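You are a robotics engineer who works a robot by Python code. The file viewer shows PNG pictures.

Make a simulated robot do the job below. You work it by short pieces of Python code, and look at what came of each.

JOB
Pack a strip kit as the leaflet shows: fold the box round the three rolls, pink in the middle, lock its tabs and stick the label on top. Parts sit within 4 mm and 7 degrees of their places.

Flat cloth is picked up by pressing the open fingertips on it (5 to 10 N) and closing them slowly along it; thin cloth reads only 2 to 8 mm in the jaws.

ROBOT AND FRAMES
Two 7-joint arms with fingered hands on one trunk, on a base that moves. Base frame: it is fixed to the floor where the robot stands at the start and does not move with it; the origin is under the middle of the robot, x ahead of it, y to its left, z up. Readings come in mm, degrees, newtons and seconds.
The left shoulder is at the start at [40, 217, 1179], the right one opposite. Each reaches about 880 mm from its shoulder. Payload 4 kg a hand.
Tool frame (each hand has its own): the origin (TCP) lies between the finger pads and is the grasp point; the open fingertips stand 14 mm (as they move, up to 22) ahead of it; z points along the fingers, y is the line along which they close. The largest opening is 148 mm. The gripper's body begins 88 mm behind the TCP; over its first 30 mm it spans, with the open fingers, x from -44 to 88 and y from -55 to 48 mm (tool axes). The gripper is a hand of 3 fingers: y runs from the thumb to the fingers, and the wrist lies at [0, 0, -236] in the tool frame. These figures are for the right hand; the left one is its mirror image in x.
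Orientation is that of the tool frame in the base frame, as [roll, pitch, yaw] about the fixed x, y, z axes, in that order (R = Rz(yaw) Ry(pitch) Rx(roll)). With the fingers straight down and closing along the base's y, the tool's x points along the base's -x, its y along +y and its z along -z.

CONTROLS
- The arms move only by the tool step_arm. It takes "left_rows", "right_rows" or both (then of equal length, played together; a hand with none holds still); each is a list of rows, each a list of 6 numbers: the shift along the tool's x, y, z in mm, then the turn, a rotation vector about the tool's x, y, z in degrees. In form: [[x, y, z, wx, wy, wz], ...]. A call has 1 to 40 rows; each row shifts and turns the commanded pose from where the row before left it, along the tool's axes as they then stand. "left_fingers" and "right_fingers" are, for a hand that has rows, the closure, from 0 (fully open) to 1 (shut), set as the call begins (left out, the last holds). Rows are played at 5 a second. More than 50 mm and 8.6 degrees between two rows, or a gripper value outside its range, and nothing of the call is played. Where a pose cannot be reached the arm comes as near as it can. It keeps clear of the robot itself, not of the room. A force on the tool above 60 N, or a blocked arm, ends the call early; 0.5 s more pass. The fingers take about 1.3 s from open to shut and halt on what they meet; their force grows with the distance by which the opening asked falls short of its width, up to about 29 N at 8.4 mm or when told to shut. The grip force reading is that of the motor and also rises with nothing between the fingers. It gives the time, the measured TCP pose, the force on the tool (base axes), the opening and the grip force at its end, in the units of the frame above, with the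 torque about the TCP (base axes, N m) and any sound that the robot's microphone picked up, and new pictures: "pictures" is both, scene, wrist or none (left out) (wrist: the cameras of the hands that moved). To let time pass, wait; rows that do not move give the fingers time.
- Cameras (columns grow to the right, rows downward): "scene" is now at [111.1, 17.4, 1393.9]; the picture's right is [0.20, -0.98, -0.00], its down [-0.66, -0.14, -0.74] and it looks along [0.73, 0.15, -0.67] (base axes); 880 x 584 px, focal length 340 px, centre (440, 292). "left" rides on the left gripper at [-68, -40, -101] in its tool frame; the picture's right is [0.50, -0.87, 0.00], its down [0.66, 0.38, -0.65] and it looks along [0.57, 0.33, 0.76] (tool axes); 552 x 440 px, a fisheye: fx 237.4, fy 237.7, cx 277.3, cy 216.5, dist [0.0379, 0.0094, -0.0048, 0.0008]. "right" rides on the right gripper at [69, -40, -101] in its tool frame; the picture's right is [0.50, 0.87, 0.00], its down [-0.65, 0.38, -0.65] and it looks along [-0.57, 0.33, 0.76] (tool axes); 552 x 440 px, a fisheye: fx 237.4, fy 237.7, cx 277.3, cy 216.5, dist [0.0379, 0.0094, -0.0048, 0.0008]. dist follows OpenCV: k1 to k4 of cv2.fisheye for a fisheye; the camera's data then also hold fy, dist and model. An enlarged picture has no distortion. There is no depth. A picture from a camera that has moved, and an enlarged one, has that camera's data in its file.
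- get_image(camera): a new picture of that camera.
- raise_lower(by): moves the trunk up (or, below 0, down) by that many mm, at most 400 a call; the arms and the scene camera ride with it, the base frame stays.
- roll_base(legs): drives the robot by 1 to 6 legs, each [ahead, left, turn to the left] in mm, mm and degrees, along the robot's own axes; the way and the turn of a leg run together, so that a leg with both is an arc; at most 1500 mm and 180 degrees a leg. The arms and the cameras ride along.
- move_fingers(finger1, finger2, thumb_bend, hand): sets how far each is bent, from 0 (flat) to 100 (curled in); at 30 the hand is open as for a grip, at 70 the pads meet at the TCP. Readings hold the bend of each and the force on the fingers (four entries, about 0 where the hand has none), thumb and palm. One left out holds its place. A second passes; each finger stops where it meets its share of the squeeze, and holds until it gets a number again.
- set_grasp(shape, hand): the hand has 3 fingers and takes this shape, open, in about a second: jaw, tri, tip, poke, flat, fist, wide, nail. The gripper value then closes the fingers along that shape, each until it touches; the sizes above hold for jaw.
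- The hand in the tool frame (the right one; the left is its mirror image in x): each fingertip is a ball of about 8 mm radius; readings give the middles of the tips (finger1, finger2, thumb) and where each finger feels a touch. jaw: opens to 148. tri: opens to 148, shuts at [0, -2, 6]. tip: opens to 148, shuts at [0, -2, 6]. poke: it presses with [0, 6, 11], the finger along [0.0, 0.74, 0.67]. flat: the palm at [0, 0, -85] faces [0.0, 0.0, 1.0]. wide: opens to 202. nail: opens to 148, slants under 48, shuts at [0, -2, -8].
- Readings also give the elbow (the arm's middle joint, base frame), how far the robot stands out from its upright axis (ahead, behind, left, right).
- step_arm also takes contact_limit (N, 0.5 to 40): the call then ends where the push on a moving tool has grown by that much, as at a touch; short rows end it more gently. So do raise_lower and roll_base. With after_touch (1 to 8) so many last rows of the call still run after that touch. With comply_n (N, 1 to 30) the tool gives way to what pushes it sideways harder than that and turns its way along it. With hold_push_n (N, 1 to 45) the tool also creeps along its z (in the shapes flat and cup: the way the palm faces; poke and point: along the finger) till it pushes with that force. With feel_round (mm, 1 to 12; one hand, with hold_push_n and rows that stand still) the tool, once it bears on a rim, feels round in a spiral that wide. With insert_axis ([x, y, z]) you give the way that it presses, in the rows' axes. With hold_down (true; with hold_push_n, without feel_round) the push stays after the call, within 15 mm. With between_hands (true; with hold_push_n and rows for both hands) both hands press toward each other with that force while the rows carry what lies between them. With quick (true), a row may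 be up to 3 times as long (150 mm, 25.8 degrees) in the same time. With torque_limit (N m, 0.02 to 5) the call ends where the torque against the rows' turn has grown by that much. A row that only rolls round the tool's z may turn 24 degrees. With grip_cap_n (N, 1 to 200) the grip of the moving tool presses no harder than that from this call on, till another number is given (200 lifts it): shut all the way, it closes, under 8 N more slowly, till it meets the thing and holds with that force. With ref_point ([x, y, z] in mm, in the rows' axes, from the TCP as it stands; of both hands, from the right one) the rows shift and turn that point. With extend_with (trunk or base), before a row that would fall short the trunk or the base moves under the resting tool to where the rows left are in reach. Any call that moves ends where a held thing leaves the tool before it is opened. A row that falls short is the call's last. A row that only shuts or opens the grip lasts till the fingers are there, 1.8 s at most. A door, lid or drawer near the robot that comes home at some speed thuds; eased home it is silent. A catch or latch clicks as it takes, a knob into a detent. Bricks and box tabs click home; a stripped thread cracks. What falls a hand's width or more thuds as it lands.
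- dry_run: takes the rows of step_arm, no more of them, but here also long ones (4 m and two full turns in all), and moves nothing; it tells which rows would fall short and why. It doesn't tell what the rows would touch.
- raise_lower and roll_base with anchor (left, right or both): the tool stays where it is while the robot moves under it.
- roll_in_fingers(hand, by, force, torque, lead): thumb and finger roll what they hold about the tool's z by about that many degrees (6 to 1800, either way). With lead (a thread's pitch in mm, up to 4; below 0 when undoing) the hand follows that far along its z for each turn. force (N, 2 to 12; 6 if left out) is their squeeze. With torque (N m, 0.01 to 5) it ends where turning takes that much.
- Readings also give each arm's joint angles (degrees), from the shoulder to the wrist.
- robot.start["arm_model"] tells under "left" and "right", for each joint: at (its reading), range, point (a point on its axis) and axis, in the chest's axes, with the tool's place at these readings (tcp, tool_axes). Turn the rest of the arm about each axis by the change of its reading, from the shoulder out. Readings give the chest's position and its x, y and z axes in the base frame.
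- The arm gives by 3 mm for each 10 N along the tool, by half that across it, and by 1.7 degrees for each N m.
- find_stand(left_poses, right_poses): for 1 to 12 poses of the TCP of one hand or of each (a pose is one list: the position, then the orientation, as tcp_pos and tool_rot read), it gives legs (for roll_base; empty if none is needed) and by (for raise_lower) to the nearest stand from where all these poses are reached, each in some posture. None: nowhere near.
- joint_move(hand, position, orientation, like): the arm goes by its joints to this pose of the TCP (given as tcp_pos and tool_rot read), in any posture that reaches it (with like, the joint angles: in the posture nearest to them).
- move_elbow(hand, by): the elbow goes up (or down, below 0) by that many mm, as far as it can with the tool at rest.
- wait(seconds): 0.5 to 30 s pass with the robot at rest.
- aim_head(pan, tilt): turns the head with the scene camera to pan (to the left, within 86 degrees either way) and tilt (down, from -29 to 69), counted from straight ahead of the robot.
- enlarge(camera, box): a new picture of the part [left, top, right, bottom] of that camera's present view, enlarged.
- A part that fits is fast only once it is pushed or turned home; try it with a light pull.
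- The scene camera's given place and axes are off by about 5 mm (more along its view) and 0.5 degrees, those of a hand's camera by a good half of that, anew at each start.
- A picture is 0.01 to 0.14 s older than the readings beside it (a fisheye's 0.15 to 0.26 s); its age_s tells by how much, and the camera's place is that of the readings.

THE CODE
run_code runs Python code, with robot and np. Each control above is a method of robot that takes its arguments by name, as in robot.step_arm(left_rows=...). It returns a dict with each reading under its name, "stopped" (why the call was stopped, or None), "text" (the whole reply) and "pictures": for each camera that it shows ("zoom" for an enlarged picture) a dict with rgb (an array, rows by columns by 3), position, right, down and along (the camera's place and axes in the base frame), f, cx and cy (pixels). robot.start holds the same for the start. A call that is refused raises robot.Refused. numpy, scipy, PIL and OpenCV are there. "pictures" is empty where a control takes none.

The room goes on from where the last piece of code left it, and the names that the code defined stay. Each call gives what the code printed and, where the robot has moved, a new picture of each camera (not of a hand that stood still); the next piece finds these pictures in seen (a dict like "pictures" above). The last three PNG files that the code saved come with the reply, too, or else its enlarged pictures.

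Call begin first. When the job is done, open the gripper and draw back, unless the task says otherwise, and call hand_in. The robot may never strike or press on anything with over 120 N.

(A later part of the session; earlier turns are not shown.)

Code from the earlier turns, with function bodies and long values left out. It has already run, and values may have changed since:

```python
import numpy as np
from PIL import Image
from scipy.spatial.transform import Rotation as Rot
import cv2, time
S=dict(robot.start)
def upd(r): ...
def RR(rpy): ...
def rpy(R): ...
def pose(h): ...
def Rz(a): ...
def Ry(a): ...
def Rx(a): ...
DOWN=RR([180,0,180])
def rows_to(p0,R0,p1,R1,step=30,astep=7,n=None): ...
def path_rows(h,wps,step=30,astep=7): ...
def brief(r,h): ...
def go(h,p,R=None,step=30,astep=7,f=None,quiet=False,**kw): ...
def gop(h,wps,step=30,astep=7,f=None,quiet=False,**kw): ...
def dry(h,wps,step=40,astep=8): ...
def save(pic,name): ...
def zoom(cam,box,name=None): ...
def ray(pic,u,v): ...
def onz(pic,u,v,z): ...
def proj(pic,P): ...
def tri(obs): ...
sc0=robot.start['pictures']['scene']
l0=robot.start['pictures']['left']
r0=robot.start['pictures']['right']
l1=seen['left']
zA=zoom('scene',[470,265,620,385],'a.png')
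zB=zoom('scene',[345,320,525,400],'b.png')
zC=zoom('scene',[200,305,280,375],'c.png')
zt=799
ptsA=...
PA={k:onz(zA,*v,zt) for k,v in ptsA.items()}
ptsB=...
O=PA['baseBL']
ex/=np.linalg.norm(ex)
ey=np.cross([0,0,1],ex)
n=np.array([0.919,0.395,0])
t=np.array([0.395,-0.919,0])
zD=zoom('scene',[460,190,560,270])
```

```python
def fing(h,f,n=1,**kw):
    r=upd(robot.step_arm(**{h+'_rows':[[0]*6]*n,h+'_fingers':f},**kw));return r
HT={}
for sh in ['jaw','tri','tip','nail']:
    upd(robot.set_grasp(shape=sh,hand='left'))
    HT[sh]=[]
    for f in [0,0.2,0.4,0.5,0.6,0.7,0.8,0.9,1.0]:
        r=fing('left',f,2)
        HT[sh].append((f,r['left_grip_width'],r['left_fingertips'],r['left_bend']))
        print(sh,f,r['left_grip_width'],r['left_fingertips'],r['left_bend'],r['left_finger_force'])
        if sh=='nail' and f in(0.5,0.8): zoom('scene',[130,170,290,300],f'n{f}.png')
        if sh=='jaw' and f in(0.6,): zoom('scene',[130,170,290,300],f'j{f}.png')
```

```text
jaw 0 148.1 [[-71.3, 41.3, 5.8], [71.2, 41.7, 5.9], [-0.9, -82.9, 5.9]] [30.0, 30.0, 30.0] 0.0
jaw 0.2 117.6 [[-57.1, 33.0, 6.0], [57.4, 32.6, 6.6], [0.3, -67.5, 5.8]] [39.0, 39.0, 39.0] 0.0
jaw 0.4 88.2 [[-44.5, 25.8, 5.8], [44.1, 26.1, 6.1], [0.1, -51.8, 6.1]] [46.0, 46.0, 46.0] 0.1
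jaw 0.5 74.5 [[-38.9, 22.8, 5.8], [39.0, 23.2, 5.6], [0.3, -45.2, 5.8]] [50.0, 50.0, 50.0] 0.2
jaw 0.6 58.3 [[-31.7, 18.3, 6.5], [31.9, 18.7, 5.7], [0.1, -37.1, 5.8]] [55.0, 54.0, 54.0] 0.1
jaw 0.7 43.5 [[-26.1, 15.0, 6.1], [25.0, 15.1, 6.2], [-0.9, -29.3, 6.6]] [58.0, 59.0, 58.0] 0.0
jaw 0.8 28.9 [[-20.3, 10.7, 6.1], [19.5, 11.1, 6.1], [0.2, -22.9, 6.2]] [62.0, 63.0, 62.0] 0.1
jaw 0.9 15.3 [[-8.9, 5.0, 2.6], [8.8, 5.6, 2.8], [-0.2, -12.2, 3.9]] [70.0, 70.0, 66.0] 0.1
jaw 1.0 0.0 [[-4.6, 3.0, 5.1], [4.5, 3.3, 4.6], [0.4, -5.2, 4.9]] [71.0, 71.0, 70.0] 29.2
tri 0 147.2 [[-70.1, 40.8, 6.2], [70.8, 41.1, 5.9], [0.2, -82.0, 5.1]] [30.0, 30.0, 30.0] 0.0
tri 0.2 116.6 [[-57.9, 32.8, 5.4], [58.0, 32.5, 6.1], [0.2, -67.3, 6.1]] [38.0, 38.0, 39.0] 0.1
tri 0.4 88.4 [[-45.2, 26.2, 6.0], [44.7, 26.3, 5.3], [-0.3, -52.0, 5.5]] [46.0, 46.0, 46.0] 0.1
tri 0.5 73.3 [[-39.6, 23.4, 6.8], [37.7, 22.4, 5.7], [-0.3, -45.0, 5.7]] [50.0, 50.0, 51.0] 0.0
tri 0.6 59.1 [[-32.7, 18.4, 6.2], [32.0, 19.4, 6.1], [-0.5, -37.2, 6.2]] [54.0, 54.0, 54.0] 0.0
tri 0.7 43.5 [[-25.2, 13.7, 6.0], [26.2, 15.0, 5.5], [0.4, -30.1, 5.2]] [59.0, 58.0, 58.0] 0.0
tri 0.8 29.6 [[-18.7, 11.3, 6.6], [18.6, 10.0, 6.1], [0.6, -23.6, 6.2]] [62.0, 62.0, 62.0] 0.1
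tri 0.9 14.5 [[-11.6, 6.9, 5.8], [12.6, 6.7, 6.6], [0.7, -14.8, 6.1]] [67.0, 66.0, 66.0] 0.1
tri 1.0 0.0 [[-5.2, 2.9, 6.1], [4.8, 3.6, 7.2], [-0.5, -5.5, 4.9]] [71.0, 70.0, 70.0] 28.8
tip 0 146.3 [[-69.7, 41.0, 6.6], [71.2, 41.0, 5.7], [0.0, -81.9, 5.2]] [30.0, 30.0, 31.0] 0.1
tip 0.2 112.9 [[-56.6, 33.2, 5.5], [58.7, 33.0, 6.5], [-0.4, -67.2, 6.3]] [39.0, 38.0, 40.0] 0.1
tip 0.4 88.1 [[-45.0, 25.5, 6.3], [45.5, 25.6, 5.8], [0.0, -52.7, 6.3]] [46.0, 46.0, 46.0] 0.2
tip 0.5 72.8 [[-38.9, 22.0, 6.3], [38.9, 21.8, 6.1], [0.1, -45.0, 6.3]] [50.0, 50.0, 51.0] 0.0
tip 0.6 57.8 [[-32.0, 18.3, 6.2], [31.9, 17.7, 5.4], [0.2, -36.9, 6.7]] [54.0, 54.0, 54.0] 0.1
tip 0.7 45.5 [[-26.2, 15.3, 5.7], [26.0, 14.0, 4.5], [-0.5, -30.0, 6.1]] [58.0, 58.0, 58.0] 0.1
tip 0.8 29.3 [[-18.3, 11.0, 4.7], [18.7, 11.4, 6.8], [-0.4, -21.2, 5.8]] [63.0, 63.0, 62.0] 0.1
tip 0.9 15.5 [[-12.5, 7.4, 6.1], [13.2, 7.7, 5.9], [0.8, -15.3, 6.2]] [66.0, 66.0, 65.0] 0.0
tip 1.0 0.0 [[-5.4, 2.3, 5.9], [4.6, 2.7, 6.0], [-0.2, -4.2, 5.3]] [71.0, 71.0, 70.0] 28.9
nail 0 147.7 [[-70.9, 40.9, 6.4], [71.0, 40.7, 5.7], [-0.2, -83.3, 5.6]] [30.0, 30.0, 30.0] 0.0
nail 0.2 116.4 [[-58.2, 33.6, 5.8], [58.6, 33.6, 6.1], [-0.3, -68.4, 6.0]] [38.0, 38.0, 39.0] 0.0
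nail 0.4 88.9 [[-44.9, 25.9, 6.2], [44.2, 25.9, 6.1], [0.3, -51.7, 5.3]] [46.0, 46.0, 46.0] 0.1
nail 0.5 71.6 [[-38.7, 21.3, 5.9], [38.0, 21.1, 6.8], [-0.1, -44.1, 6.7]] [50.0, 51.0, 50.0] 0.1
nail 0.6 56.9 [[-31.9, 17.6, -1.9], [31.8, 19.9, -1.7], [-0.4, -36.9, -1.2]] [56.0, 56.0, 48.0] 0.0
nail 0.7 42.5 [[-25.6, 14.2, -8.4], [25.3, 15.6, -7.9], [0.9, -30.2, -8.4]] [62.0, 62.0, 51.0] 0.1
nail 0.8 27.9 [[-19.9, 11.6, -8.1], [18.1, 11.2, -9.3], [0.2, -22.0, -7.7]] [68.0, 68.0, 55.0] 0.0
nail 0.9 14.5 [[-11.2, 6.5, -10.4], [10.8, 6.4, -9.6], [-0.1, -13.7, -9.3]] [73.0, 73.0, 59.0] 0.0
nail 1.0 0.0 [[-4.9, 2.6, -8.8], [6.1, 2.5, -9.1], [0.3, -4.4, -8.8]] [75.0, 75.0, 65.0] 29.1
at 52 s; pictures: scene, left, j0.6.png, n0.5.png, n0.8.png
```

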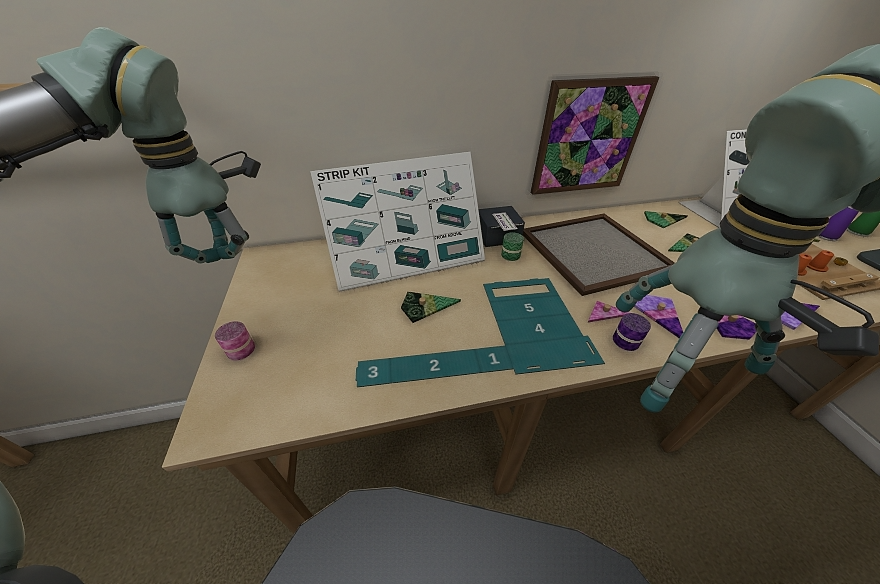

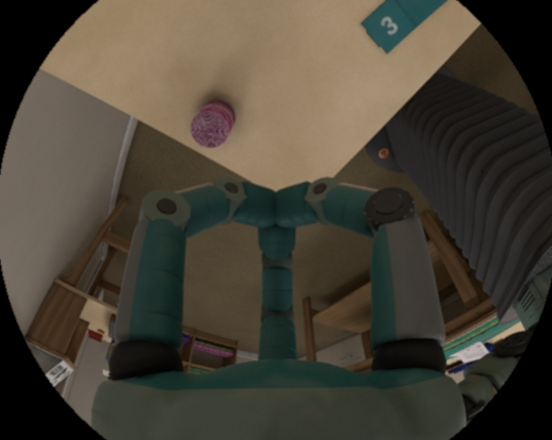

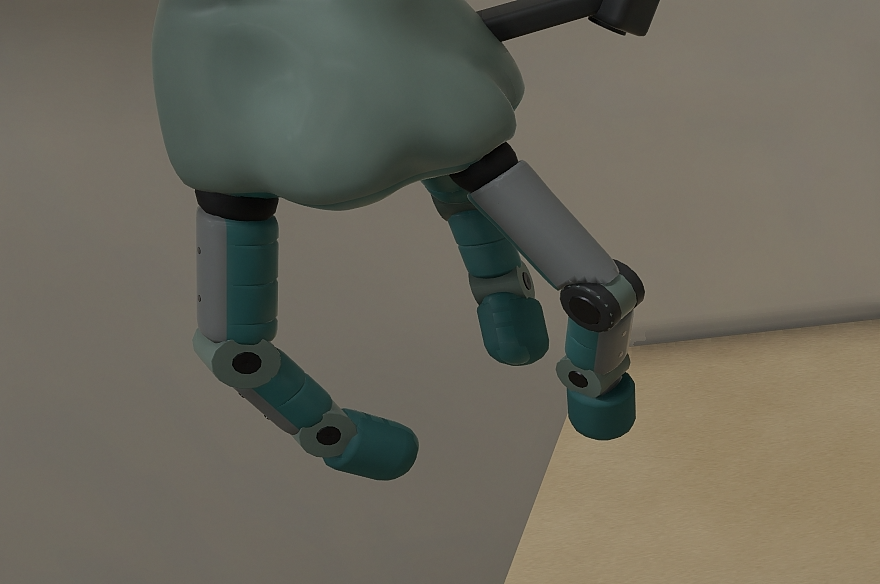

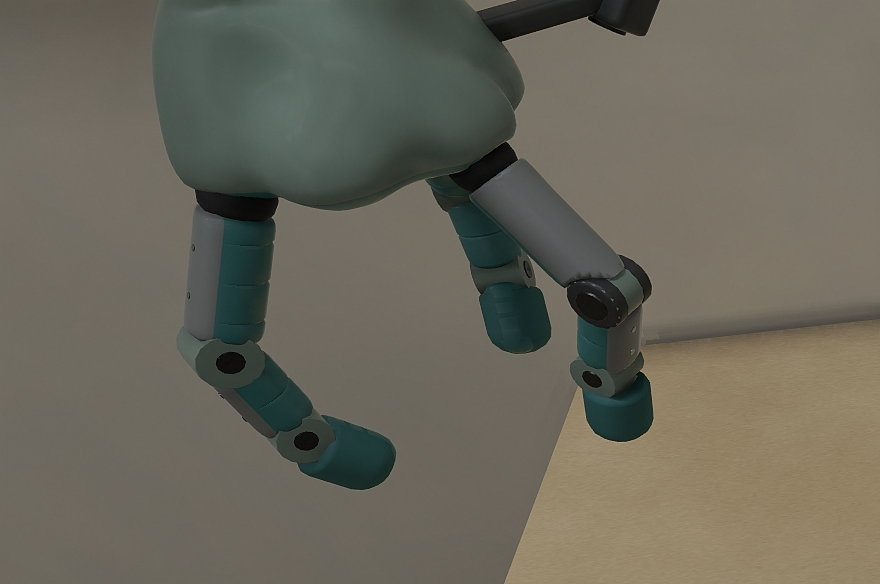

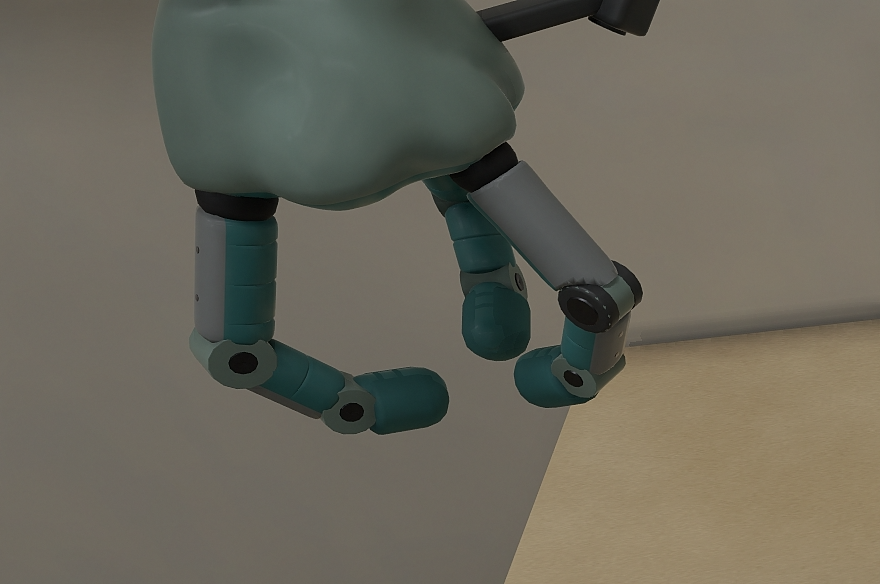

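```python
upd(robot.set_grasp(shape='tri',hand='left'))
r=upd(robot.roll_base(legs=[[0,-195,0],[0,0,20],[212,-77,0]]))
print(r['text'])
r=upd(robot.aim_head(pan=0,tilt=52))
```

```text
time: 57.6
left_tcp_pos: [518.3, 383.2, 1080.6]
left_tool_rot: [180.0, -0.2, -160.0]
left_wrist_force: [-0.9, -0.3, -0.5]
left_torque: [0.03, 0.03, -0.02]
left_grip_width: 147.5
left_finger_force: 0.1
left_shape: tri
left_bend: [30.0, 30.0, 30.0]
left_finger forces: [0.0, 0.0, 0.0, 0.0, 0.1, 0.0]
left_fingertips: [[-70.6, 40.9, 6.8], [70.9, 40.0, 6.2], [0.8, -82.3, 6.3]]
left_joint angles: [119.4, 64.0, -106.4, 90.2, -121.0, 124.7, -108.2]
left_elbow: [238.9, 380.0, 1261.4]
right_tcp_pos: [678.3, -237.2, 1086.4]
right_tool_rot: [180.0, -0.2, -159.9]
right_wrist_force: [-0.1, -0.5, -0.3]
right_torque: [0.01, -0.01, 0.02]
right_grip_width: 148.0
right_finger_force: 0.1
right_shape: jaw
right_bend: [30.0, 30.0, 30.0]
right_finger forces: [0.0, 0.0, 0.0, 0.1, 0.0, 0.0]
right_fingertips: [[71.1, 41.1, 6.1], [-70.6, 40.6, 6.2], [0.0, -82.1, 5.6]]
right_joint angles: [100.3, 43.9, -74.3, 117.7, -122.7, 135.1, 117.0]
right_elbow: [678.6, -503.4, 1238.3]
trunk travel left (down, up): [-350.0, 156.0]
robot x, y, heading: [230.1, -190.7, 20.0]
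stands out: [565.0, 276.0, 602.0, 519.0]
chest position: [233.3, -189.5, 1178.1]
chest axes: [[0.9396, 0.3424, -0.0052], [-0.3424, 0.9396, -0.0004], [0.0048, 0.0021, 1.0]]
head pan, tilt: [11.7, 41.9]
at 59 s; pictures: scene, right, left
```

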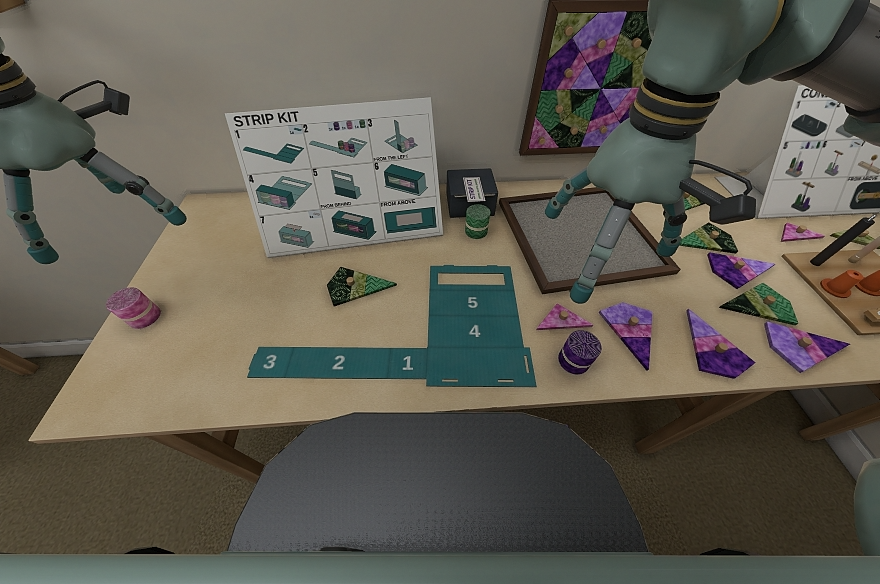

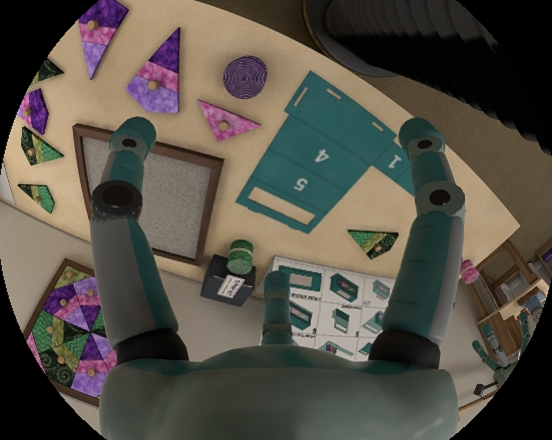

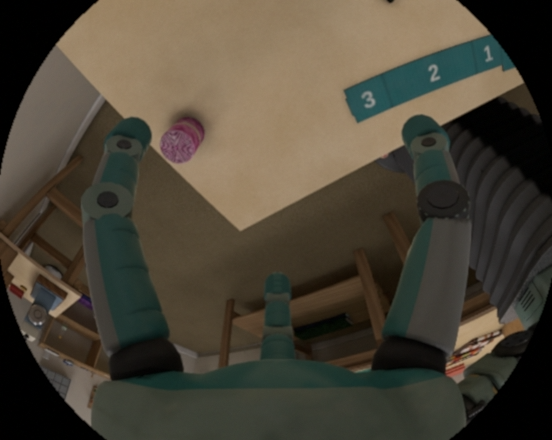

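```python
sc1=seen['scene'];rw1=seen['right'];lw1=seen['left']
def up(p,name,box=None,k=2):
    im=Image.fromarray(p['rgb'])
    if box: im=im.crop(box)
    im.resize((im.width*k,im.height*k),Image.BICUBIC).save(name)
zL4=zoom('scene',[230,130,376,227],'a.png')
zL9=zoom('scene',[310,155,456,252],'b.png')
zE=zoom('scene',[390,255,600,395],'c.png')
print(zL4['rgb'].shape,zL4['f'],zL4['cx'],zL4['cy'])
```

```text
(584, 880, 3) 2043.9 1264.8 975.3
at 59 s; pictures: a.png, b.png, c.png
```

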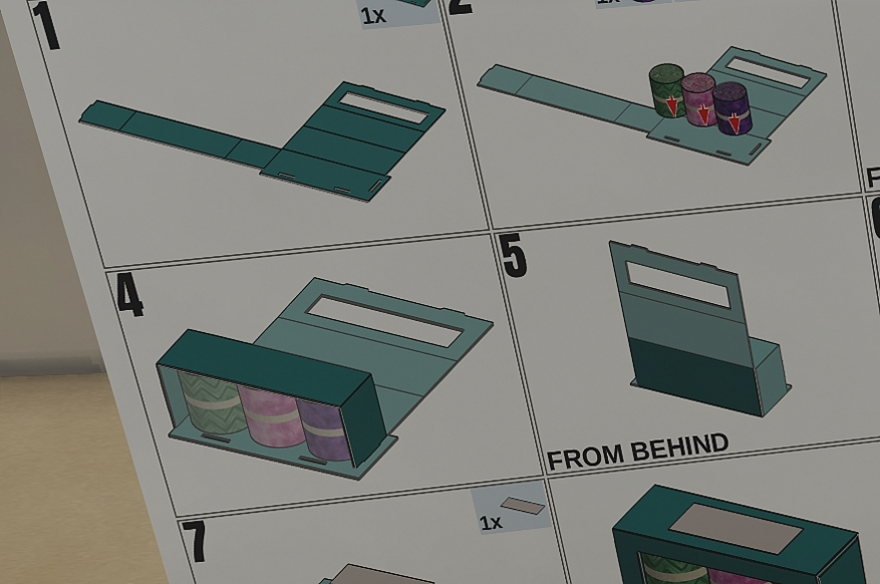

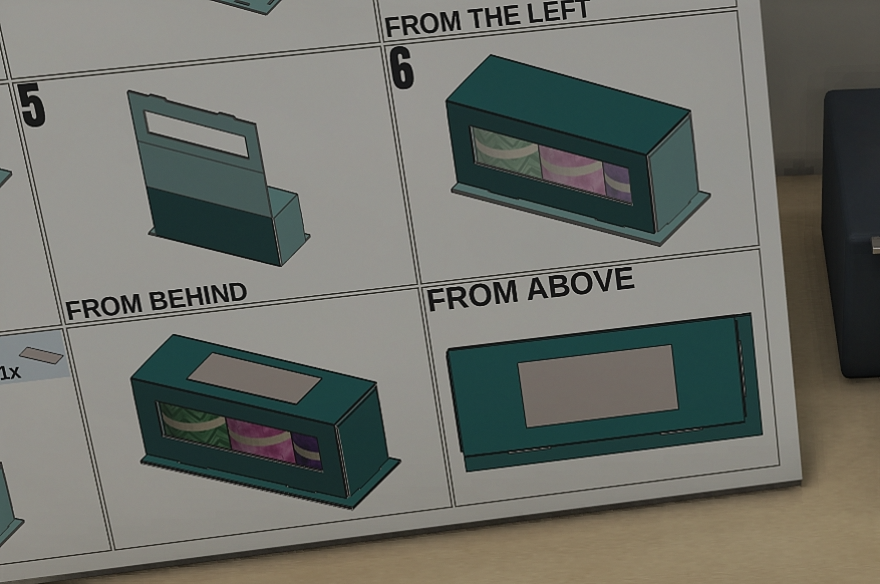

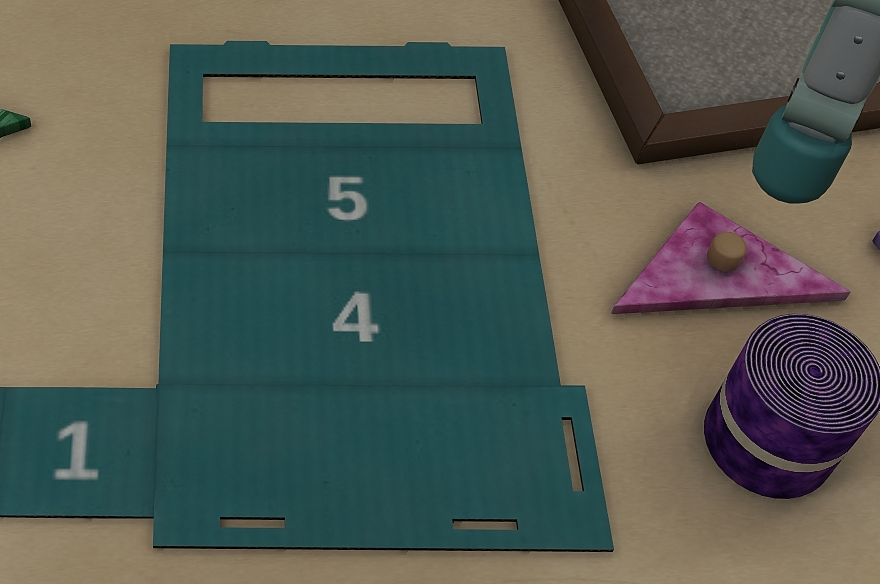

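```python
TH=19.34
def BW(x,y,z):  # box frame -> world
    c,s=np.cos(np.radians(TH)),np.sin(np.radians(TH))
    return np.array([O[0]+x*s+y*c,O[1]-x*c+y*s,z])
def WB(P):
    c,s=np.cos(np.radians(TH)),np.sin(np.radians(TH));d=np.array(P[:2])-O[:2]
    return np.array([d[0]*s-d[1]*c,d[0]*c+d[1]*s,P[2]])
def RD(yaw=0): return Rz(TH+yaw)@DOWN
def tips(h):
    p,R=pose(h);return np.array([p+R@np.array(t) for t in S[h+'_fingertips']])
upd(robot.set_grasp(shape='tri',hand='right'))
go('left',BW(-340,90,900),RD(),f=0.6)
go('left',BW(-340,90,830),RD())
r=go('left',BW(-340,90,800),RD(),step=2,contact_limit=2)
r=upd(robot.wait(seconds=0.5));brief(r,'left');print(tips('left'),r['left_finger forces'])
go('left',BW(-340,90,950),RD())
go('right',BW(92,75,950),RD(),f=0.6)
go('right',BW(92,75,830),RD())
r=go('right',BW(92,75,800),RD(),step=2,contact_limit=2)
r=upd(robot.wait(seconds=0.5));brief(r,'right');print(tips('right'),r['right_finger forces']);print(r['text'])
```

```text
left t 61.7 pos [584.7 323.3 900.7] rot [-180.     0.1 -160.4] F [0.6 0.  0.4] w 59.3 gf 0.1 stop None snd None
left t 63.1 pos [583.8 325.5 828.8] rot [-179.9    0.  -161. ] F [-0.2 -0.6 -0.2] w 59.3 gf 0.1 stop None snd None
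left t 65.6 pos [582.6 325.4 816.1] rot [-179.9    0.  -161. ] F [-0.1  0.6 -0.3] w 60.1 gf 0.1 stop stopped in row 10 (left hand): the force on the tool changed by as much as was asked; the commanded pose now lies on the row's line, as far along as the tool got snd None
left t 66.1 pos [582.5 325.4 816.3] rot [-179.9    0.  -161. ] F [-0.4 -0.6  0.9] w 59.9 gf 0.1 stop None snd None
[[606.5 354.6 810.9]
 [545.1 333.  810.5]
 [594.8 289.2 810.4]] [0.1, 0.1, 0.1, 0.0, 0.1, 0.0]
left t 67.7 pos [585.1 324.5 947.6] rot [ 180.     0.  -160.4] F [0.5 0.1 0.2] w 59.9 gf 0.1 stop None snd None
right t 70.4 pos [711.6 -88.4 954.4] rot [-179.8    0.  -160.5] F [-0.3 -0.1  0.1] w 59.8 gf 0.1 stop None snd None
right t 72.0 pos [712.2 -86.6 827. ] rot [ 179.9   -0.1 -160.8] F [ 0.5  0.7 -0.4] w 59.9 gf 0.1 stop None snd None
right t 74.0 pos [713.9 -86.8 817.9] rot [ 179.8    0.  -160.8] F [0.  0.  3.1] w 58.7 gf 0.1 stop stopped in row 8 (right hand): the force on the tool changed by as much as was asked; the commanded pose now lies on the row's line, as far along as the tool got snd None
right t 74.5 pos [713.8 -87.  817.8] rot [ 179.8   -0.1 -160.9] F [0.9 0.1 3.2] w 59.0 gf 0.1 stop None snd None
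[[ 677.   -79.1  812.1]
 [ 739.3  -57.8  812.1]
 [ 725.8 -121.8  811.4]] [2.0, 0.7, 0.0, 0.0, 0.0, 0.0]
time: 74.5
left_tcp_pos: [585.2, 326.3, 947.0]
left_tool_rot: [-179.9, 0.0, -160.4]
left_wrist_force: [0.4, 0.8, -0.8]
left_mean force: [0.03, -0.01, 0.12]
left_torque: [0.0, 0.02, 0.01]
left_grip_width: 59.9
left_finger_force: 0.0
left_shape: tri
left_bend: [54.0, 54.0, 54.0]
left_finger forces: [0.0, 0.0, 0.0, 0.0, 0.0, 0.1]
left_fingertips: [[-32.2, 19.8, 5.4], [32.9, 19.4, 5.8], [0.2, -38.2, 6.0]]
left_joint angles: [97.5, 56.2, -99.9, 93.0, -118.7, 103.7, -86.6]
left_elbow: [306.4, 372.3, 1201.5]
right_tcp_pos: [713.8, -87.0, 817.8]
right_tool_rot: [179.8, -0.1, -160.9]
right_wrist_force: [0.9, 0.1, 3.2]
right_mean force: [-0.1, 0.2, 2.42]
right_torque: [0.04, 0.08, -0.04]
right_grip_width: 59.0
right_finger_force: 0.1
right_shape: tri
right_bend: [54.0, 54.0, 54.0]
right_finger forces: [2.0, 0.7, 0.0, 0.0, 0.0, 0.0]
right_fingertips: [[32.2, 19.5, 5.8], [-33.7, 19.2, 5.7], [0.0, -36.8, 6.3]]
right_touch: [[33.7, 17.5, 15.5], [-33.2, 15.7, 14.1], -]
right_joint angles: [70.8, 21.7, -84.1, 93.8, -142.7, 108.7, 127.2]
right_elbow: [687.9, -369.4, 1065.6]
trunk travel left (down, up): [-350.0, 156.0]
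robot x, y, heading: [230.1, -190.7, 20.0]
stands out: [607.0, 276.0, 576.0, 387.0]
chest position: [232.1, -189.3, 1177.8]
chest axes: [[0.9395, 0.3425, -0.0045], [-0.3425, 0.9395, -0.0013], [0.0038, 0.0027, 1.0]]
head pan, tilt: [-0.1, 51.9]
at 75 s; pictures: scene, right, left
```

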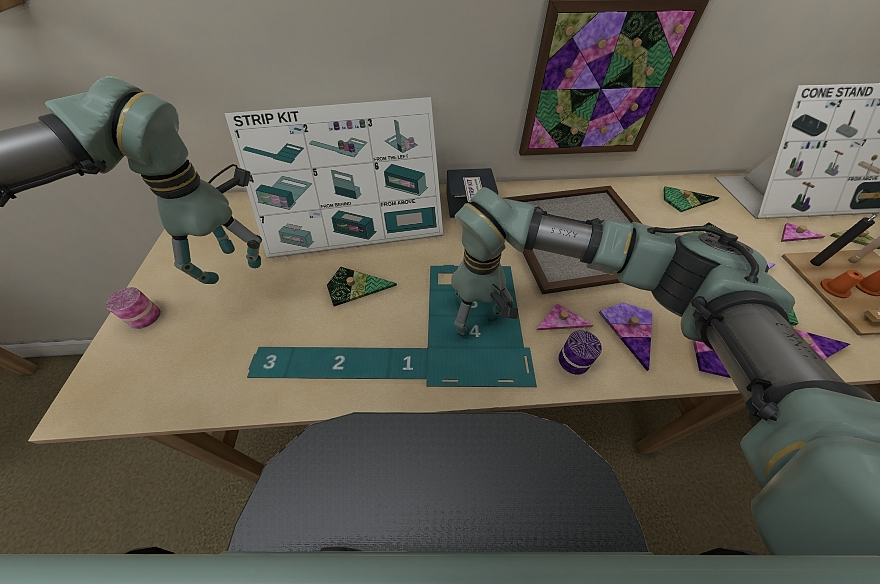

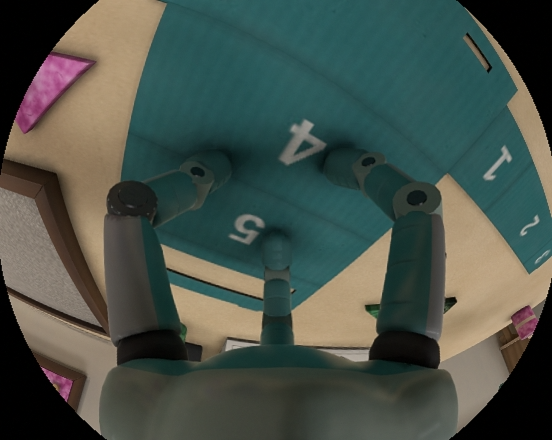

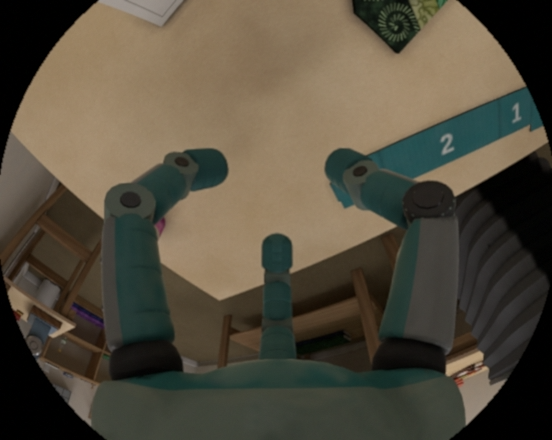

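```python
def gx(h,p,R=None,tol=0.7,it=2,**kw):
    p=np.array(p,float)
    if R is None: R=pose(h)[1]
    r=go(h,p,R,quiet=True,**kw)
    for i in range(it):
        if r['stopped']: break
        q,Q=pose(h)
        if np.linalg.norm(q-p)<tol and np.degrees(Rot.from_matrix(Q.T@R).magnitude())<0.4: break
        if np.linalg.norm(q-p)>12: break
        r=go(h,p,R,quiet=True)
    bb(h,r);return r
def bb(h,r=None):
    p,R=pose(h)
    print(h,'B',WB(p),'rpyB',rpy(Rz(-TH)@R),'F',FB(h),'w',S[h+'_grip_width'],'gf',S[h+'_finger_force'],'ff',S[h+'_finger forces'][:4], ('STOP '+str(r['stopped'])) if r and r['stopped'] else '', snd(r) if r else '')
def FB(h):
    F=Rz(-TH)@np.array(S[h+'_wrist_force']);return np.array([-F[1],F[0],F[2]])
def snd(r):
    return ' | '.join(l for l in r['text'].split('\n') if 'sound' in l or 'heard' in l or 'click' in l or 'thud' in l)
def camzoom(cam,pts,name=None,pad=15):
    pic=robot.get_image(camera=cam)['pictures'][cam]
    uv=np.array([proj(pic,p) for p in pts]);H,W=pic['rgb'].shape[:2]
    b=[max(0,uv[:,0].min()-pad),max(0,uv[:,1].min()-pad),min(W,uv[:,0].max()+pad),min(H,uv[:,1].max()+pad)]
    z=zoom(cam,b,name);z['cam']=cam;return z
views=[]
base_pts=[BW(x,y,802) for x,y in [(-70,-77),(197,-77),(197,140),(0,140),(-70,0)]]
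go('right',BW(92,75,900),RD(),quiet=True)
for i,(x,y,z,yaw) in enumerate([(60,60,930,0),(20,-20,930,50),(130,90,930,-45),(40,40,1000,20)]):
    gx('right',BW(x,y,z),RD(yaw),f=0.0,it=0);robot.wait(seconds=0.5)
    views.append(camzoom('right',base_pts,f'v{i}.png'))
```

```text
right B [ 59.6  59.5 927.5] rpyB [179.7   0.  179.8] F [-0.1  0.   0. ] w 142.4 gf 0.1 ff [0.1, 0.0, 0.0, 0.1]  
right B [ 18.9 -19.2 930. ] rpyB [-179.8   -0.2 -129.9] F [ 0.9 -0.5 -0.8] w 148.0 gf 0.0 ff [0.0, 0.1, 0.0, 0.0]  
right B [130.8  91.8 930.4] rpyB [-180.     0.1  135. ] F [-0.8 -0.5  1.1] w 148.0 gf 0.0 ff [0.1, 0.0, 0.0, 0.0]  
right B [  41.9   38.9 1001.6] rpyB [-179.9    0.  -160.1] F [-0.7  0.5 -0.8] w 148.0 gf 0.0 ff [0.1, 0.0, 0.0, 0.0]
at 87 s; pictures: scene, right, v1.png, v2.png, v3.png
```

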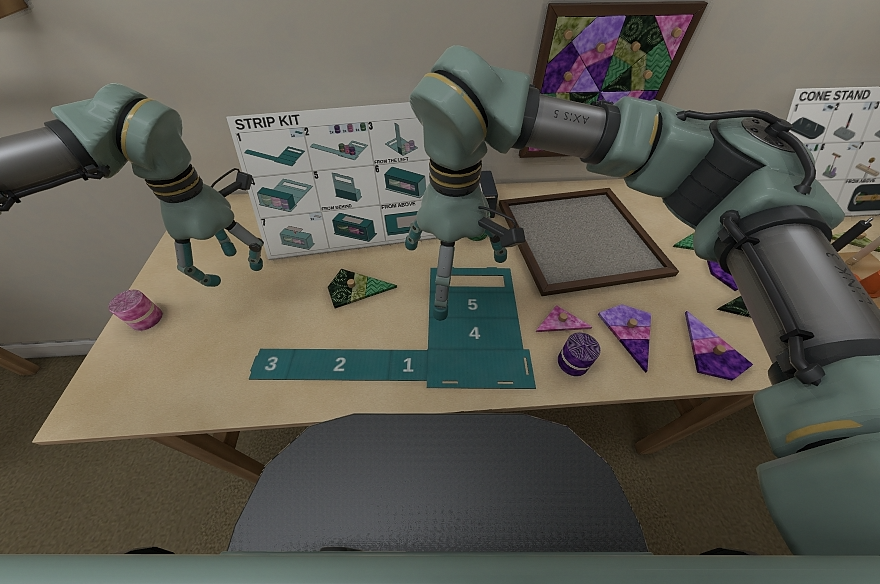

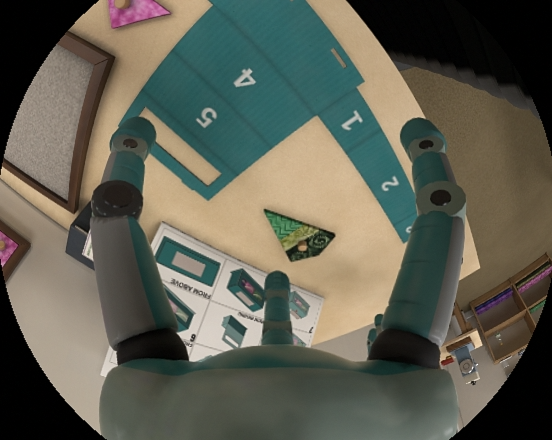

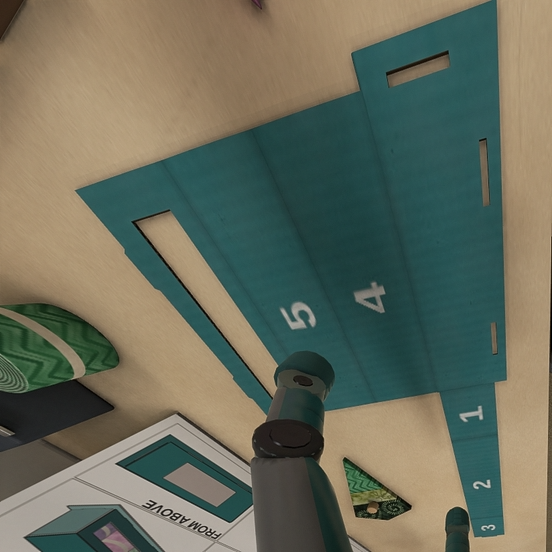

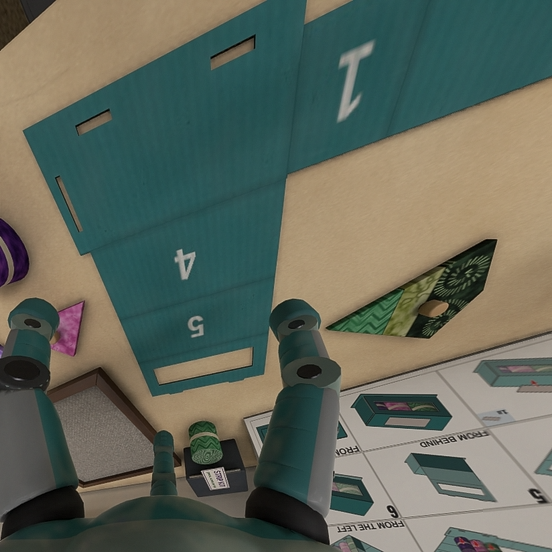

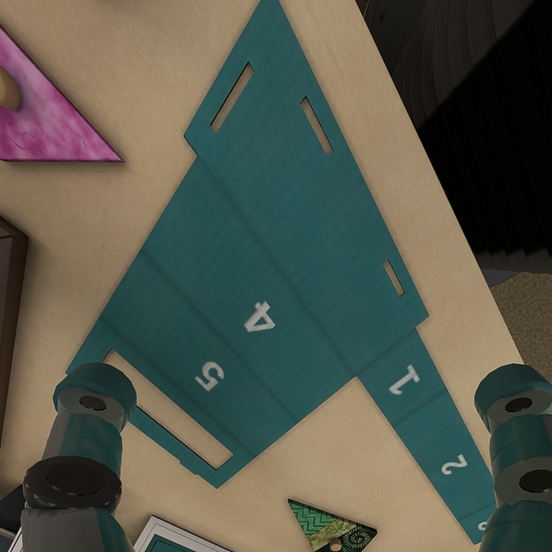

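```python
for v,yaw in zip(views,(0,50,-45,20)): v['Rm']=RD(yaw)
def camframe(pic): return np.array([pic['right'],pic['down'],pic['along']]).T
def snap(cam):
    pic=robot.get_image(camera=cam)['pictures'][cam];pic['cam']=cam
    pic['Rm']=camframe(pic) if cam=='scene' else pose(cam)[1]
    return pic
def camzoom(cam,pts,name=None,pad=15):
    pic=snap(cam)
    uv=np.array([proj(pic,p) for p in pts]);H,W=pic['rgb'].shape[:2]
    b=[max(0,uv[:,0].min()-pad),max(0,uv[:,1].min()-pad),min(W,uv[:,0].max()+pad),min(H,uv[:,1].max()+pad)]
    z=zoom(cam,b,name);z['cam']=cam;z['Rm']=pic['Rm'];return z
views.append(snap('right'))
go('right',BW(330,30,1000),RD(),quiet=True)
for i,(x,y,z,yaw) in enumerate([(-20,-50,930,0),(-100,-20,980,-40),(-230,-60,930,30)]):
    gx('left',BW(x,y,z),RD(yaw),f=0.0,it=0);robot.wait(seconds=0.5)
    views.append(camzoom('left',[BW(x,y,802) for x,y in ([(-70,-77),(197,-77),(197,140),(0,140),(-70,0)] if i<2 else [(-326,-77),(0,-77),(0,70),(-326,0)])],f'v{i}.png'))
    views.append(snap('left'))
go('left',BW(-420,60,980),RD(),quiet=True)
views.append(camzoom('scene',[BW(x,y,802) for x,y in [(-70,-77),(197,-77),(197,215),(0,215),(-70,0)]]))
views.append(camzoom('scene',[BW(x,y,802) for x,y in [(-326,-77),(0,-77),(0,70),(-326,0)]]))
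```

```text
left B [-18.5 -47.6 929.5] rpyB [ 180.     0.  -179.7] F [-1.2  0.9  0.1] w 147.4 gf 0.0 ff [0.0, 0.0, 0.1, 0.0]  
left B [-101.7  -21.   980.5] rpyB [-179.9    0.   139.5] F [ 0.2 -0.2  0.6] w 147.4 gf 0.0 ff [0.1, 0.0, 0.0, 0.0]  
left B [-229.2  -59.9  930.8] rpyB [-179.7    0.3 -149.7] F [-0.2  0.8  0.3] w 147.4 gf 0.0 ff [0.0, 0.0, 0.0, 0.0]
at 102 s; pictures: scene, right, left, v0.png, v1.png, v2.png
```

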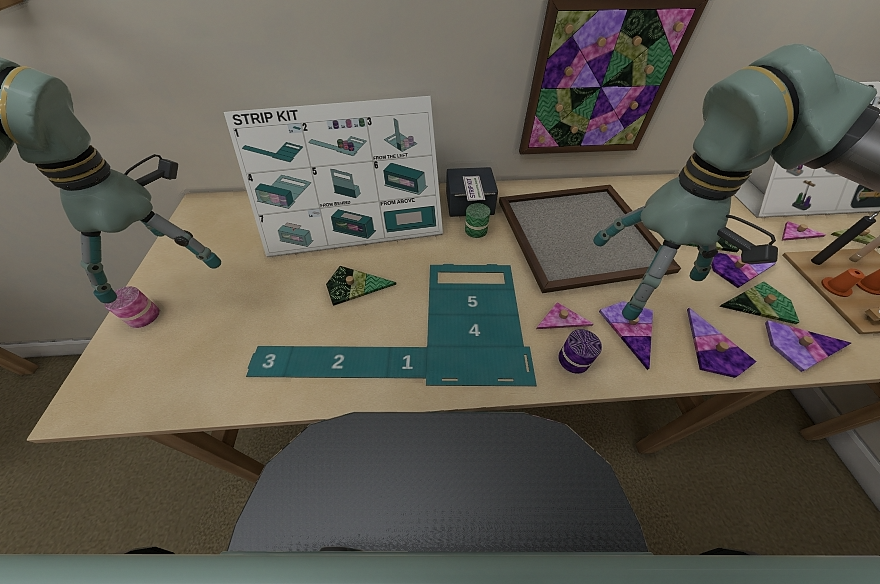

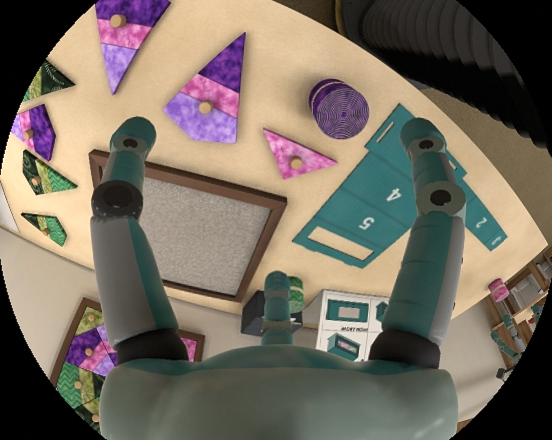

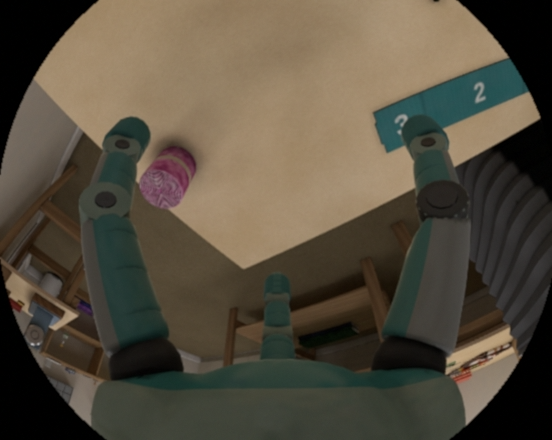

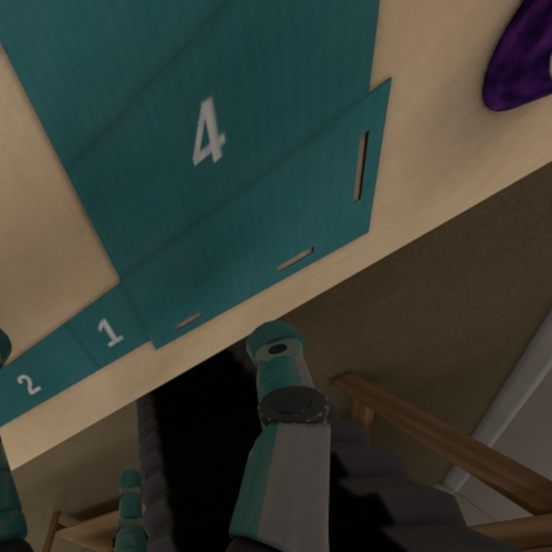

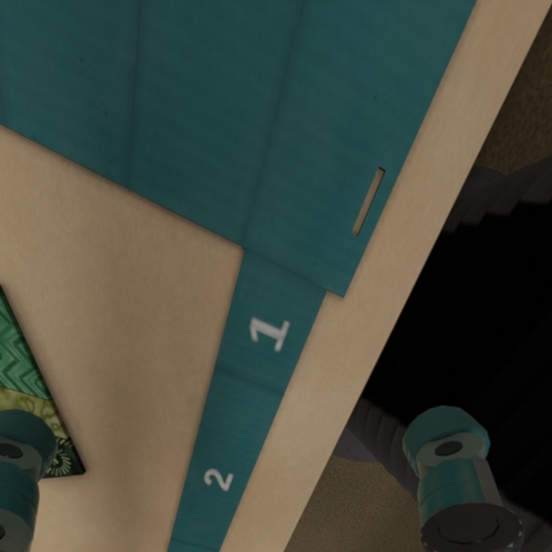

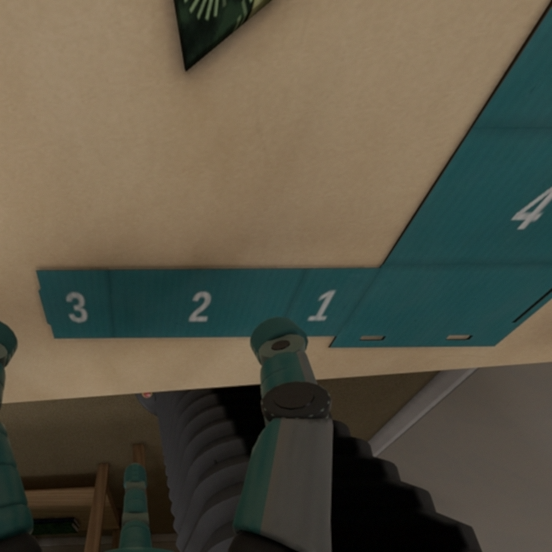

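```python
from scipy.optimize import least_squares
from scipy.ndimage import map_coordinates, gaussian_filter
CAL={c:np.zeros(6) for c in('scene','left','right')}
def cor(pic,cal=None):
    c=(cal or CAL)[pic['cam']];Rm=pic['Rm']
    dR=Rm@Rot.from_rotvec(np.radians(c[3:])).as_matrix()@Rm.T
    q=dict(pic);q['position']=np.array(pic['position'])+Rm@c[:3]
    for k in('right','down','along'): q[k]=dR@np.array(pic[k])
    return q
def projv(pic,P):
    q=np.atleast_2d(P)-np.array(pic['position']);c=q@camframe(pic)
    fy=pic.get('fy',pic['f'])
    if pic.get('model') and 'fish' in str(pic.get('model')):
        rr=np.hypot(c[:,0],c[:,1]);th=np.arctan2(rr,c[:,2]);k=pic['dist']
        td=th*(1+k[0]*th**2+k[1]*th**4+k[2]*th**6+k[3]*th**8)
        return np.c_[pic['cx']+pic['f']*td*c[:,0]/rr,pic['cy']+fy*td*c[:,1]/rr]
    return np.c_[pic['cx']+pic['f']*c[:,0]/c[:,2],pic['cy']+fy*c[:,1]/c[:,2]]
# edges: name, axis('x' const or 'y' const), value, range, inward sign
ED=[('front','y',-77,(4,192),1),('right','x',196,(-73,-3),-1),('lidR','x',183.5,(5,206),-1),('lidL','x',0,(5,206),1),('end','y',210,(58,125),-1),
('stripF','y',-64,(-318,-4),1),('stripB','y',-2,(-318,-4),-1),('stripE','x',-323,(-14,-4),1),('stripE','x',-323,(-62,-52),1),('tabE','x',-326,(-44,-22),1),
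('s3i','x',183,(-47,-18),-1),('s3o','x',188,(-47,-18),1),('s1i','y',-63.8,(33,54),1),('s1o','y',-68,(33,54),-1),('s1i','y',-63.8,(132,153),1),('s1o','y',-68,(132,153),-1),
('wB','y',189,(22,160),1),('wF','y',156,(22,160),-1),('wL','x',17.3,(160,185),-1),('wR','x',165,(160,185),1)]
EN=list(dict.fromkeys(e[0] for e in ED));EV={e[0]:e[2] for e in ED}
def b2w(P,ps):
    a=np.radians(TH+ps[2]);P=np.atleast_2d(P)
    o=BW(ps[0],ps[1],0)
    return np.c_[o[0]+P[:,0]*np.sin(a)+P[:,1]*np.cos(a),o[1]-P[:,0]*np.cos(a)+P[:,1]*np.sin(a),P[:,2]]
ZT=802.5
def ept(e,s,val,z,off=0):
    s=np.atleast_1d(s);v=np.full(len(s),val+off*e[4])
    return np.c_[v,s,np.full(len(s),z)] if e[1]=='x' else np.c_[s,v,np.full(len(s),z)]
def find_edges(pic,ps,ev,z,rng,eds=ED):
    q=cor(pic);im=pic['rgb'].astype(float)
    T=((im[...,1]+im[...,2])/2-im[...,0]);T=gaussian_filter(T,0.6);H,W=T.shape;out=[]
    Rr=gaussian_filter(im[...,0],0.6)
    for e in eds:
        if rng>2.2 and e[0][0]=='s' and e[0][1].isdigit(): continue
        for s in np.arange(e[3][0],e[3][1]+.1,4):
            offs=np.arange(-rng-1.5,rng+1.51,0.1)
            P=np.vstack([ept(e,s,ev[e[0]],z,o) for o in offs]);Pw=b2w(P,ps)
            if ((Pw-q['position'])@q['along']).min()<20: continue
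            uv=projv(q,Pw)
            if uv.min()<3 or uv[:,0].max()>W-4 or uv[:,1].max()>H-4: continue
            if np.linalg.norm(uv[-1]-uv[0])/(offs[-1]-offs[0])<0.6: continue
            t=map_coordinates(T,[uv[:,1]-0.5,uv[:,0]-0.5],order=1)
            tin=t[-5:].mean();tout=t[:8].min()
            if tin<25 or tout>5: continue
            g=np.gradient(t)
            i=len(t)-1
            lo=t.min();thr=(tin+max(lo,-10))/2
            while i>0 and t[i]>thr: i-=1
            if i<=3 or i>len(t)-8: continue
            out.append((e,s,uv[i]+(uv[i+1]-uv[i])*(thr-t[i])/(t[i+1]-t[i])))
    return out
def edge_res(pic,obs,ps,ev,z,cal=None):
    if not obs: return np.zeros(0)
    q=cor(pic,cal)
    P=np.vstack([ept(e,s,ev[e[0]],z) for e,s,_ in obs]);P1=np.vstack([ept(e,s+1,ev[e[0]],z) for e,s,_ in obs]);P2=np.vstack([ept(e,s,ev[e[0]],z,1) for e,s,_ in obs])
    u=projv(q,b2w(P,ps));t=projv(q,b2w(P1,ps))-u;nn=projv(q,b2w(P2,ps))-u
    m=np.array([o[2] for o in obs])-u
    cr=lambda a,b:a[:,0]*b[:,1]-a[:,1]*b[:,0]
    return cr(t,m)/cr(t,nn)
PS=np.zeros(3)
free=[n for n in EN if n not in('lidL','stripB')]
def unpack(x):
    cal={c:x[3+6*i:9+6*i] for i,c in enumerate(('scene','left','right'))}
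    ev=dict(EV);ev.update(zip(free,x[21:21+len(free)]));return x[:3],cal,ev,x[21+len(free):].reshape(-1,3)
x=np.r_[PS,np.zeros(18),[EV[n] for n in free],np.zeros(3*len(views))]
for rng in (10,5,2,1.5):
    ps,cal,ev,jit=unpack(x);CAL.update(cal)
    OB=[find_edges(v,ps+jit[i],ev,ZT,rng) for i,v in enumerate(views)]
    def f(x):
        ps,cal,ev,jit=unpack(x)
        r=[edge_res(v,o,ps+jit[i],ev,ZT,cal) for i,(v,o) in enumerate(zip(views,OB))]
        r=np.concatenate(r);r=np.sign(r)*np.sqrt(2*np.log1p((r/0.5)**2))*0.5
        pr=[cal[c]/np.array([s,s,s,a,a,a]) for c,s,a in(('scene',5,.5),('left',3,.3),('right',3,.3))]
        return np.r_[r,np.concatenate(pr),(x[21:21+len(free)]-[EV[n] for n in free])/3,(jit/[0.3,0.3,0.07]).ravel()]
    x=least_squares(f,x,max_nfev=15).x
    ps,cal,ev,jit=unpack(x)
    print(rng,[(len(o),round(float(np.median(np.abs(edge_res(v,o,ps+jit[i],ev,ZT,cal)))),2)) for i,(v,o) in enumerate(zip(views,OB))])
CAL.update(cal)
with np.printoptions(precision=2): print(ps,cal,{k:round(float(v),1) for k,v in ev.items()},jit)
```

```text
10 [(224, 0.11), (302, 0.17), (178, 0.14), (313, 0.25), (232, 0.37), (195, 0.07), (173, 0.09), (181, 0.07), (154, 0.27), (185, 0.16), (160, 0.11), (317, 0.12), (218, 0.27)]
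5 [(231, 0.11), (316, 0.19), (201, 0.14), (385, 0.21), (248, 0.39), (201, 0.06), (188, 0.13), (191, 0.09), (166, 0.28), (224, 0.16), (201, 0.13), (341, 0.12), (221, 0.31)]
2 [(273, 0.12), (361, 0.17), (249, 0.16), (428, 0.2), (265, 0.35), (248, 0.06), (231, 0.12), (204, 0.09), (176, 0.25), (257, 0.14), (225, 0.11), (381, 0.1), (221, 0.32)]
1.5 [(274, 0.12), (361, 0.16), (250, 0.16), (428, 0.18), (264, 0.31), (249, 0.06), (231, 0.12), (204, 0.08), (178, 0.23), (254, 0.15), (233, 0.12), (382, 0.1), (221, 0.32)]
[3.49 6.82 0.01] {'scene': array([-0.14, -1.34,  2.95,  0.42,  0.2 ,  0.06]), 'left': array([-1.69, -2.86,  0.21, -0.33,  0.6 ,  0.64]), 'right': array([-0.39, -2.35, -2.57, -0.31,  0.25,  0.17])} {'front': -76.7, 'right': 195.3, 'lidR': 184.0, 'lidL': 0.0, 'end': 212.0, 'stripF': -63.3, 'stripB': -2.0, 'stripE': -323.6, 'tabE': -326.6, 's3i': 182.1, 's3o': 187.3, 's1i': -63.6, 's1o': -69.0, 'wB': 191.1, 'wF': 156.7, 'wL': 17.5, 'wR': 166.1} [[ 0.11 -0.8   0.01]
 [-0.11  0.32 -0.08]
 [ 0.35 -0.31 -0.1 ]
 [-0.44  0.07  0.07]
 [-0.46  0.11  0.04]
 [ 0.66 -0.09  0.01]
 [ 0.34  0.2  -0.  ]
 [-0.46  0.3  -0.03]
 [-0.15  0.53 -0.03]
 [ 0.04 -0.25  0.04]
 [ 0.12 -0.07  0.09]
 [-0.02 -0.05 -0.01]
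 [ 0.02  0.04  0.01]]
at 102 s; pictures: none, as the robot has not moved
```

```python
O=BW(ps[0],ps[1],0);PS=np.zeros(3);EV=dict(ev)
def rect(pic,xr,yr,z,k=4,grid=None,name=None):
    q=cor(pic)
    xs=np.arange(xr[0],xr[1],1/k);ys=np.arange(yr[1],yr[0],-1/k)
    X,Y=np.meshgrid(xs,ys);P=b2w(np.c_[X.ravel(),Y.ravel(),np.full(X.size,z)],np.zeros(3))
    uv=projv(q,P).reshape(*X.shape,2).astype(np.float32)-0.5
    im=cv2.remap(pic['rgb'],uv[...,0],uv[...,1],cv2.INTER_CUBIC)
    if grid:
        im=im.copy()
        for gx_ in np.arange(np.ceil(xr[0]/grid)*grid,xr[1],grid):
            u=int(round((gx_-xr[0])*k));cv2.line(im,(u,0),(u,8),(255,255,0),1);cv2.putText(im,str(int(gx_)),(u+2,20),0,0.4,(255,255,0),1)
            for gy in np.arange(np.ceil(yr[0]/grid)*grid,yr[1],grid):
                v=int(round((yr[1]-gy)*k));cv2.drawMarker(im,(u,v),(255,255,0),cv2.MARKER_CROSS,5,1)
        for gy in np.arange(np.ceil(yr[0]/grid)*grid,yr[1],grid):
            v=int(round((yr[1]-gy)*k));cv2.putText(im,str(int(gy)),(2,v-2),0,0.4,(255,255,0),1)
    if name: Image.fromarray(im).save(name)
    return im
im=rect(views[-2],(20,60),(-20,220),ZT,k=4);g=im[...,1].mean(1);ys=np.arange(220,-20,-.25)
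for a,b in[(-8,8),(62,82),(130,150)]:
    m=(ys>a)&(ys<b);print('crease y',ys[m][np.argmin(gaussian_filter(g,2)[m])])
im=rect(views[-1],(-330,20),(-15,-5),ZT,k=4);g=im[...,1].mean(0);xs=np.arange(-330,20,.25)
for a,b in[(-8,8),(-80,-60),(-265,-245)]:
    m=(xs>a)&(xs<b);print('crease x',xs[m][np.argmin(gaussian_filter(g,2)[m])])
zP4=zoom('scene',[250,172,316,216],'a.png')
zP2=zoom('scene',[322,130,376,166],'b.png')
zP9=zoom('scene',[378,200,444,244],'c.png')
```

```text
crease y 0.5
crease y 73.75
crease y 140.5
crease x -0.25
crease x -70.25
crease x -255.0
at 102 s; pictures: a.png, b.png, c.png
```

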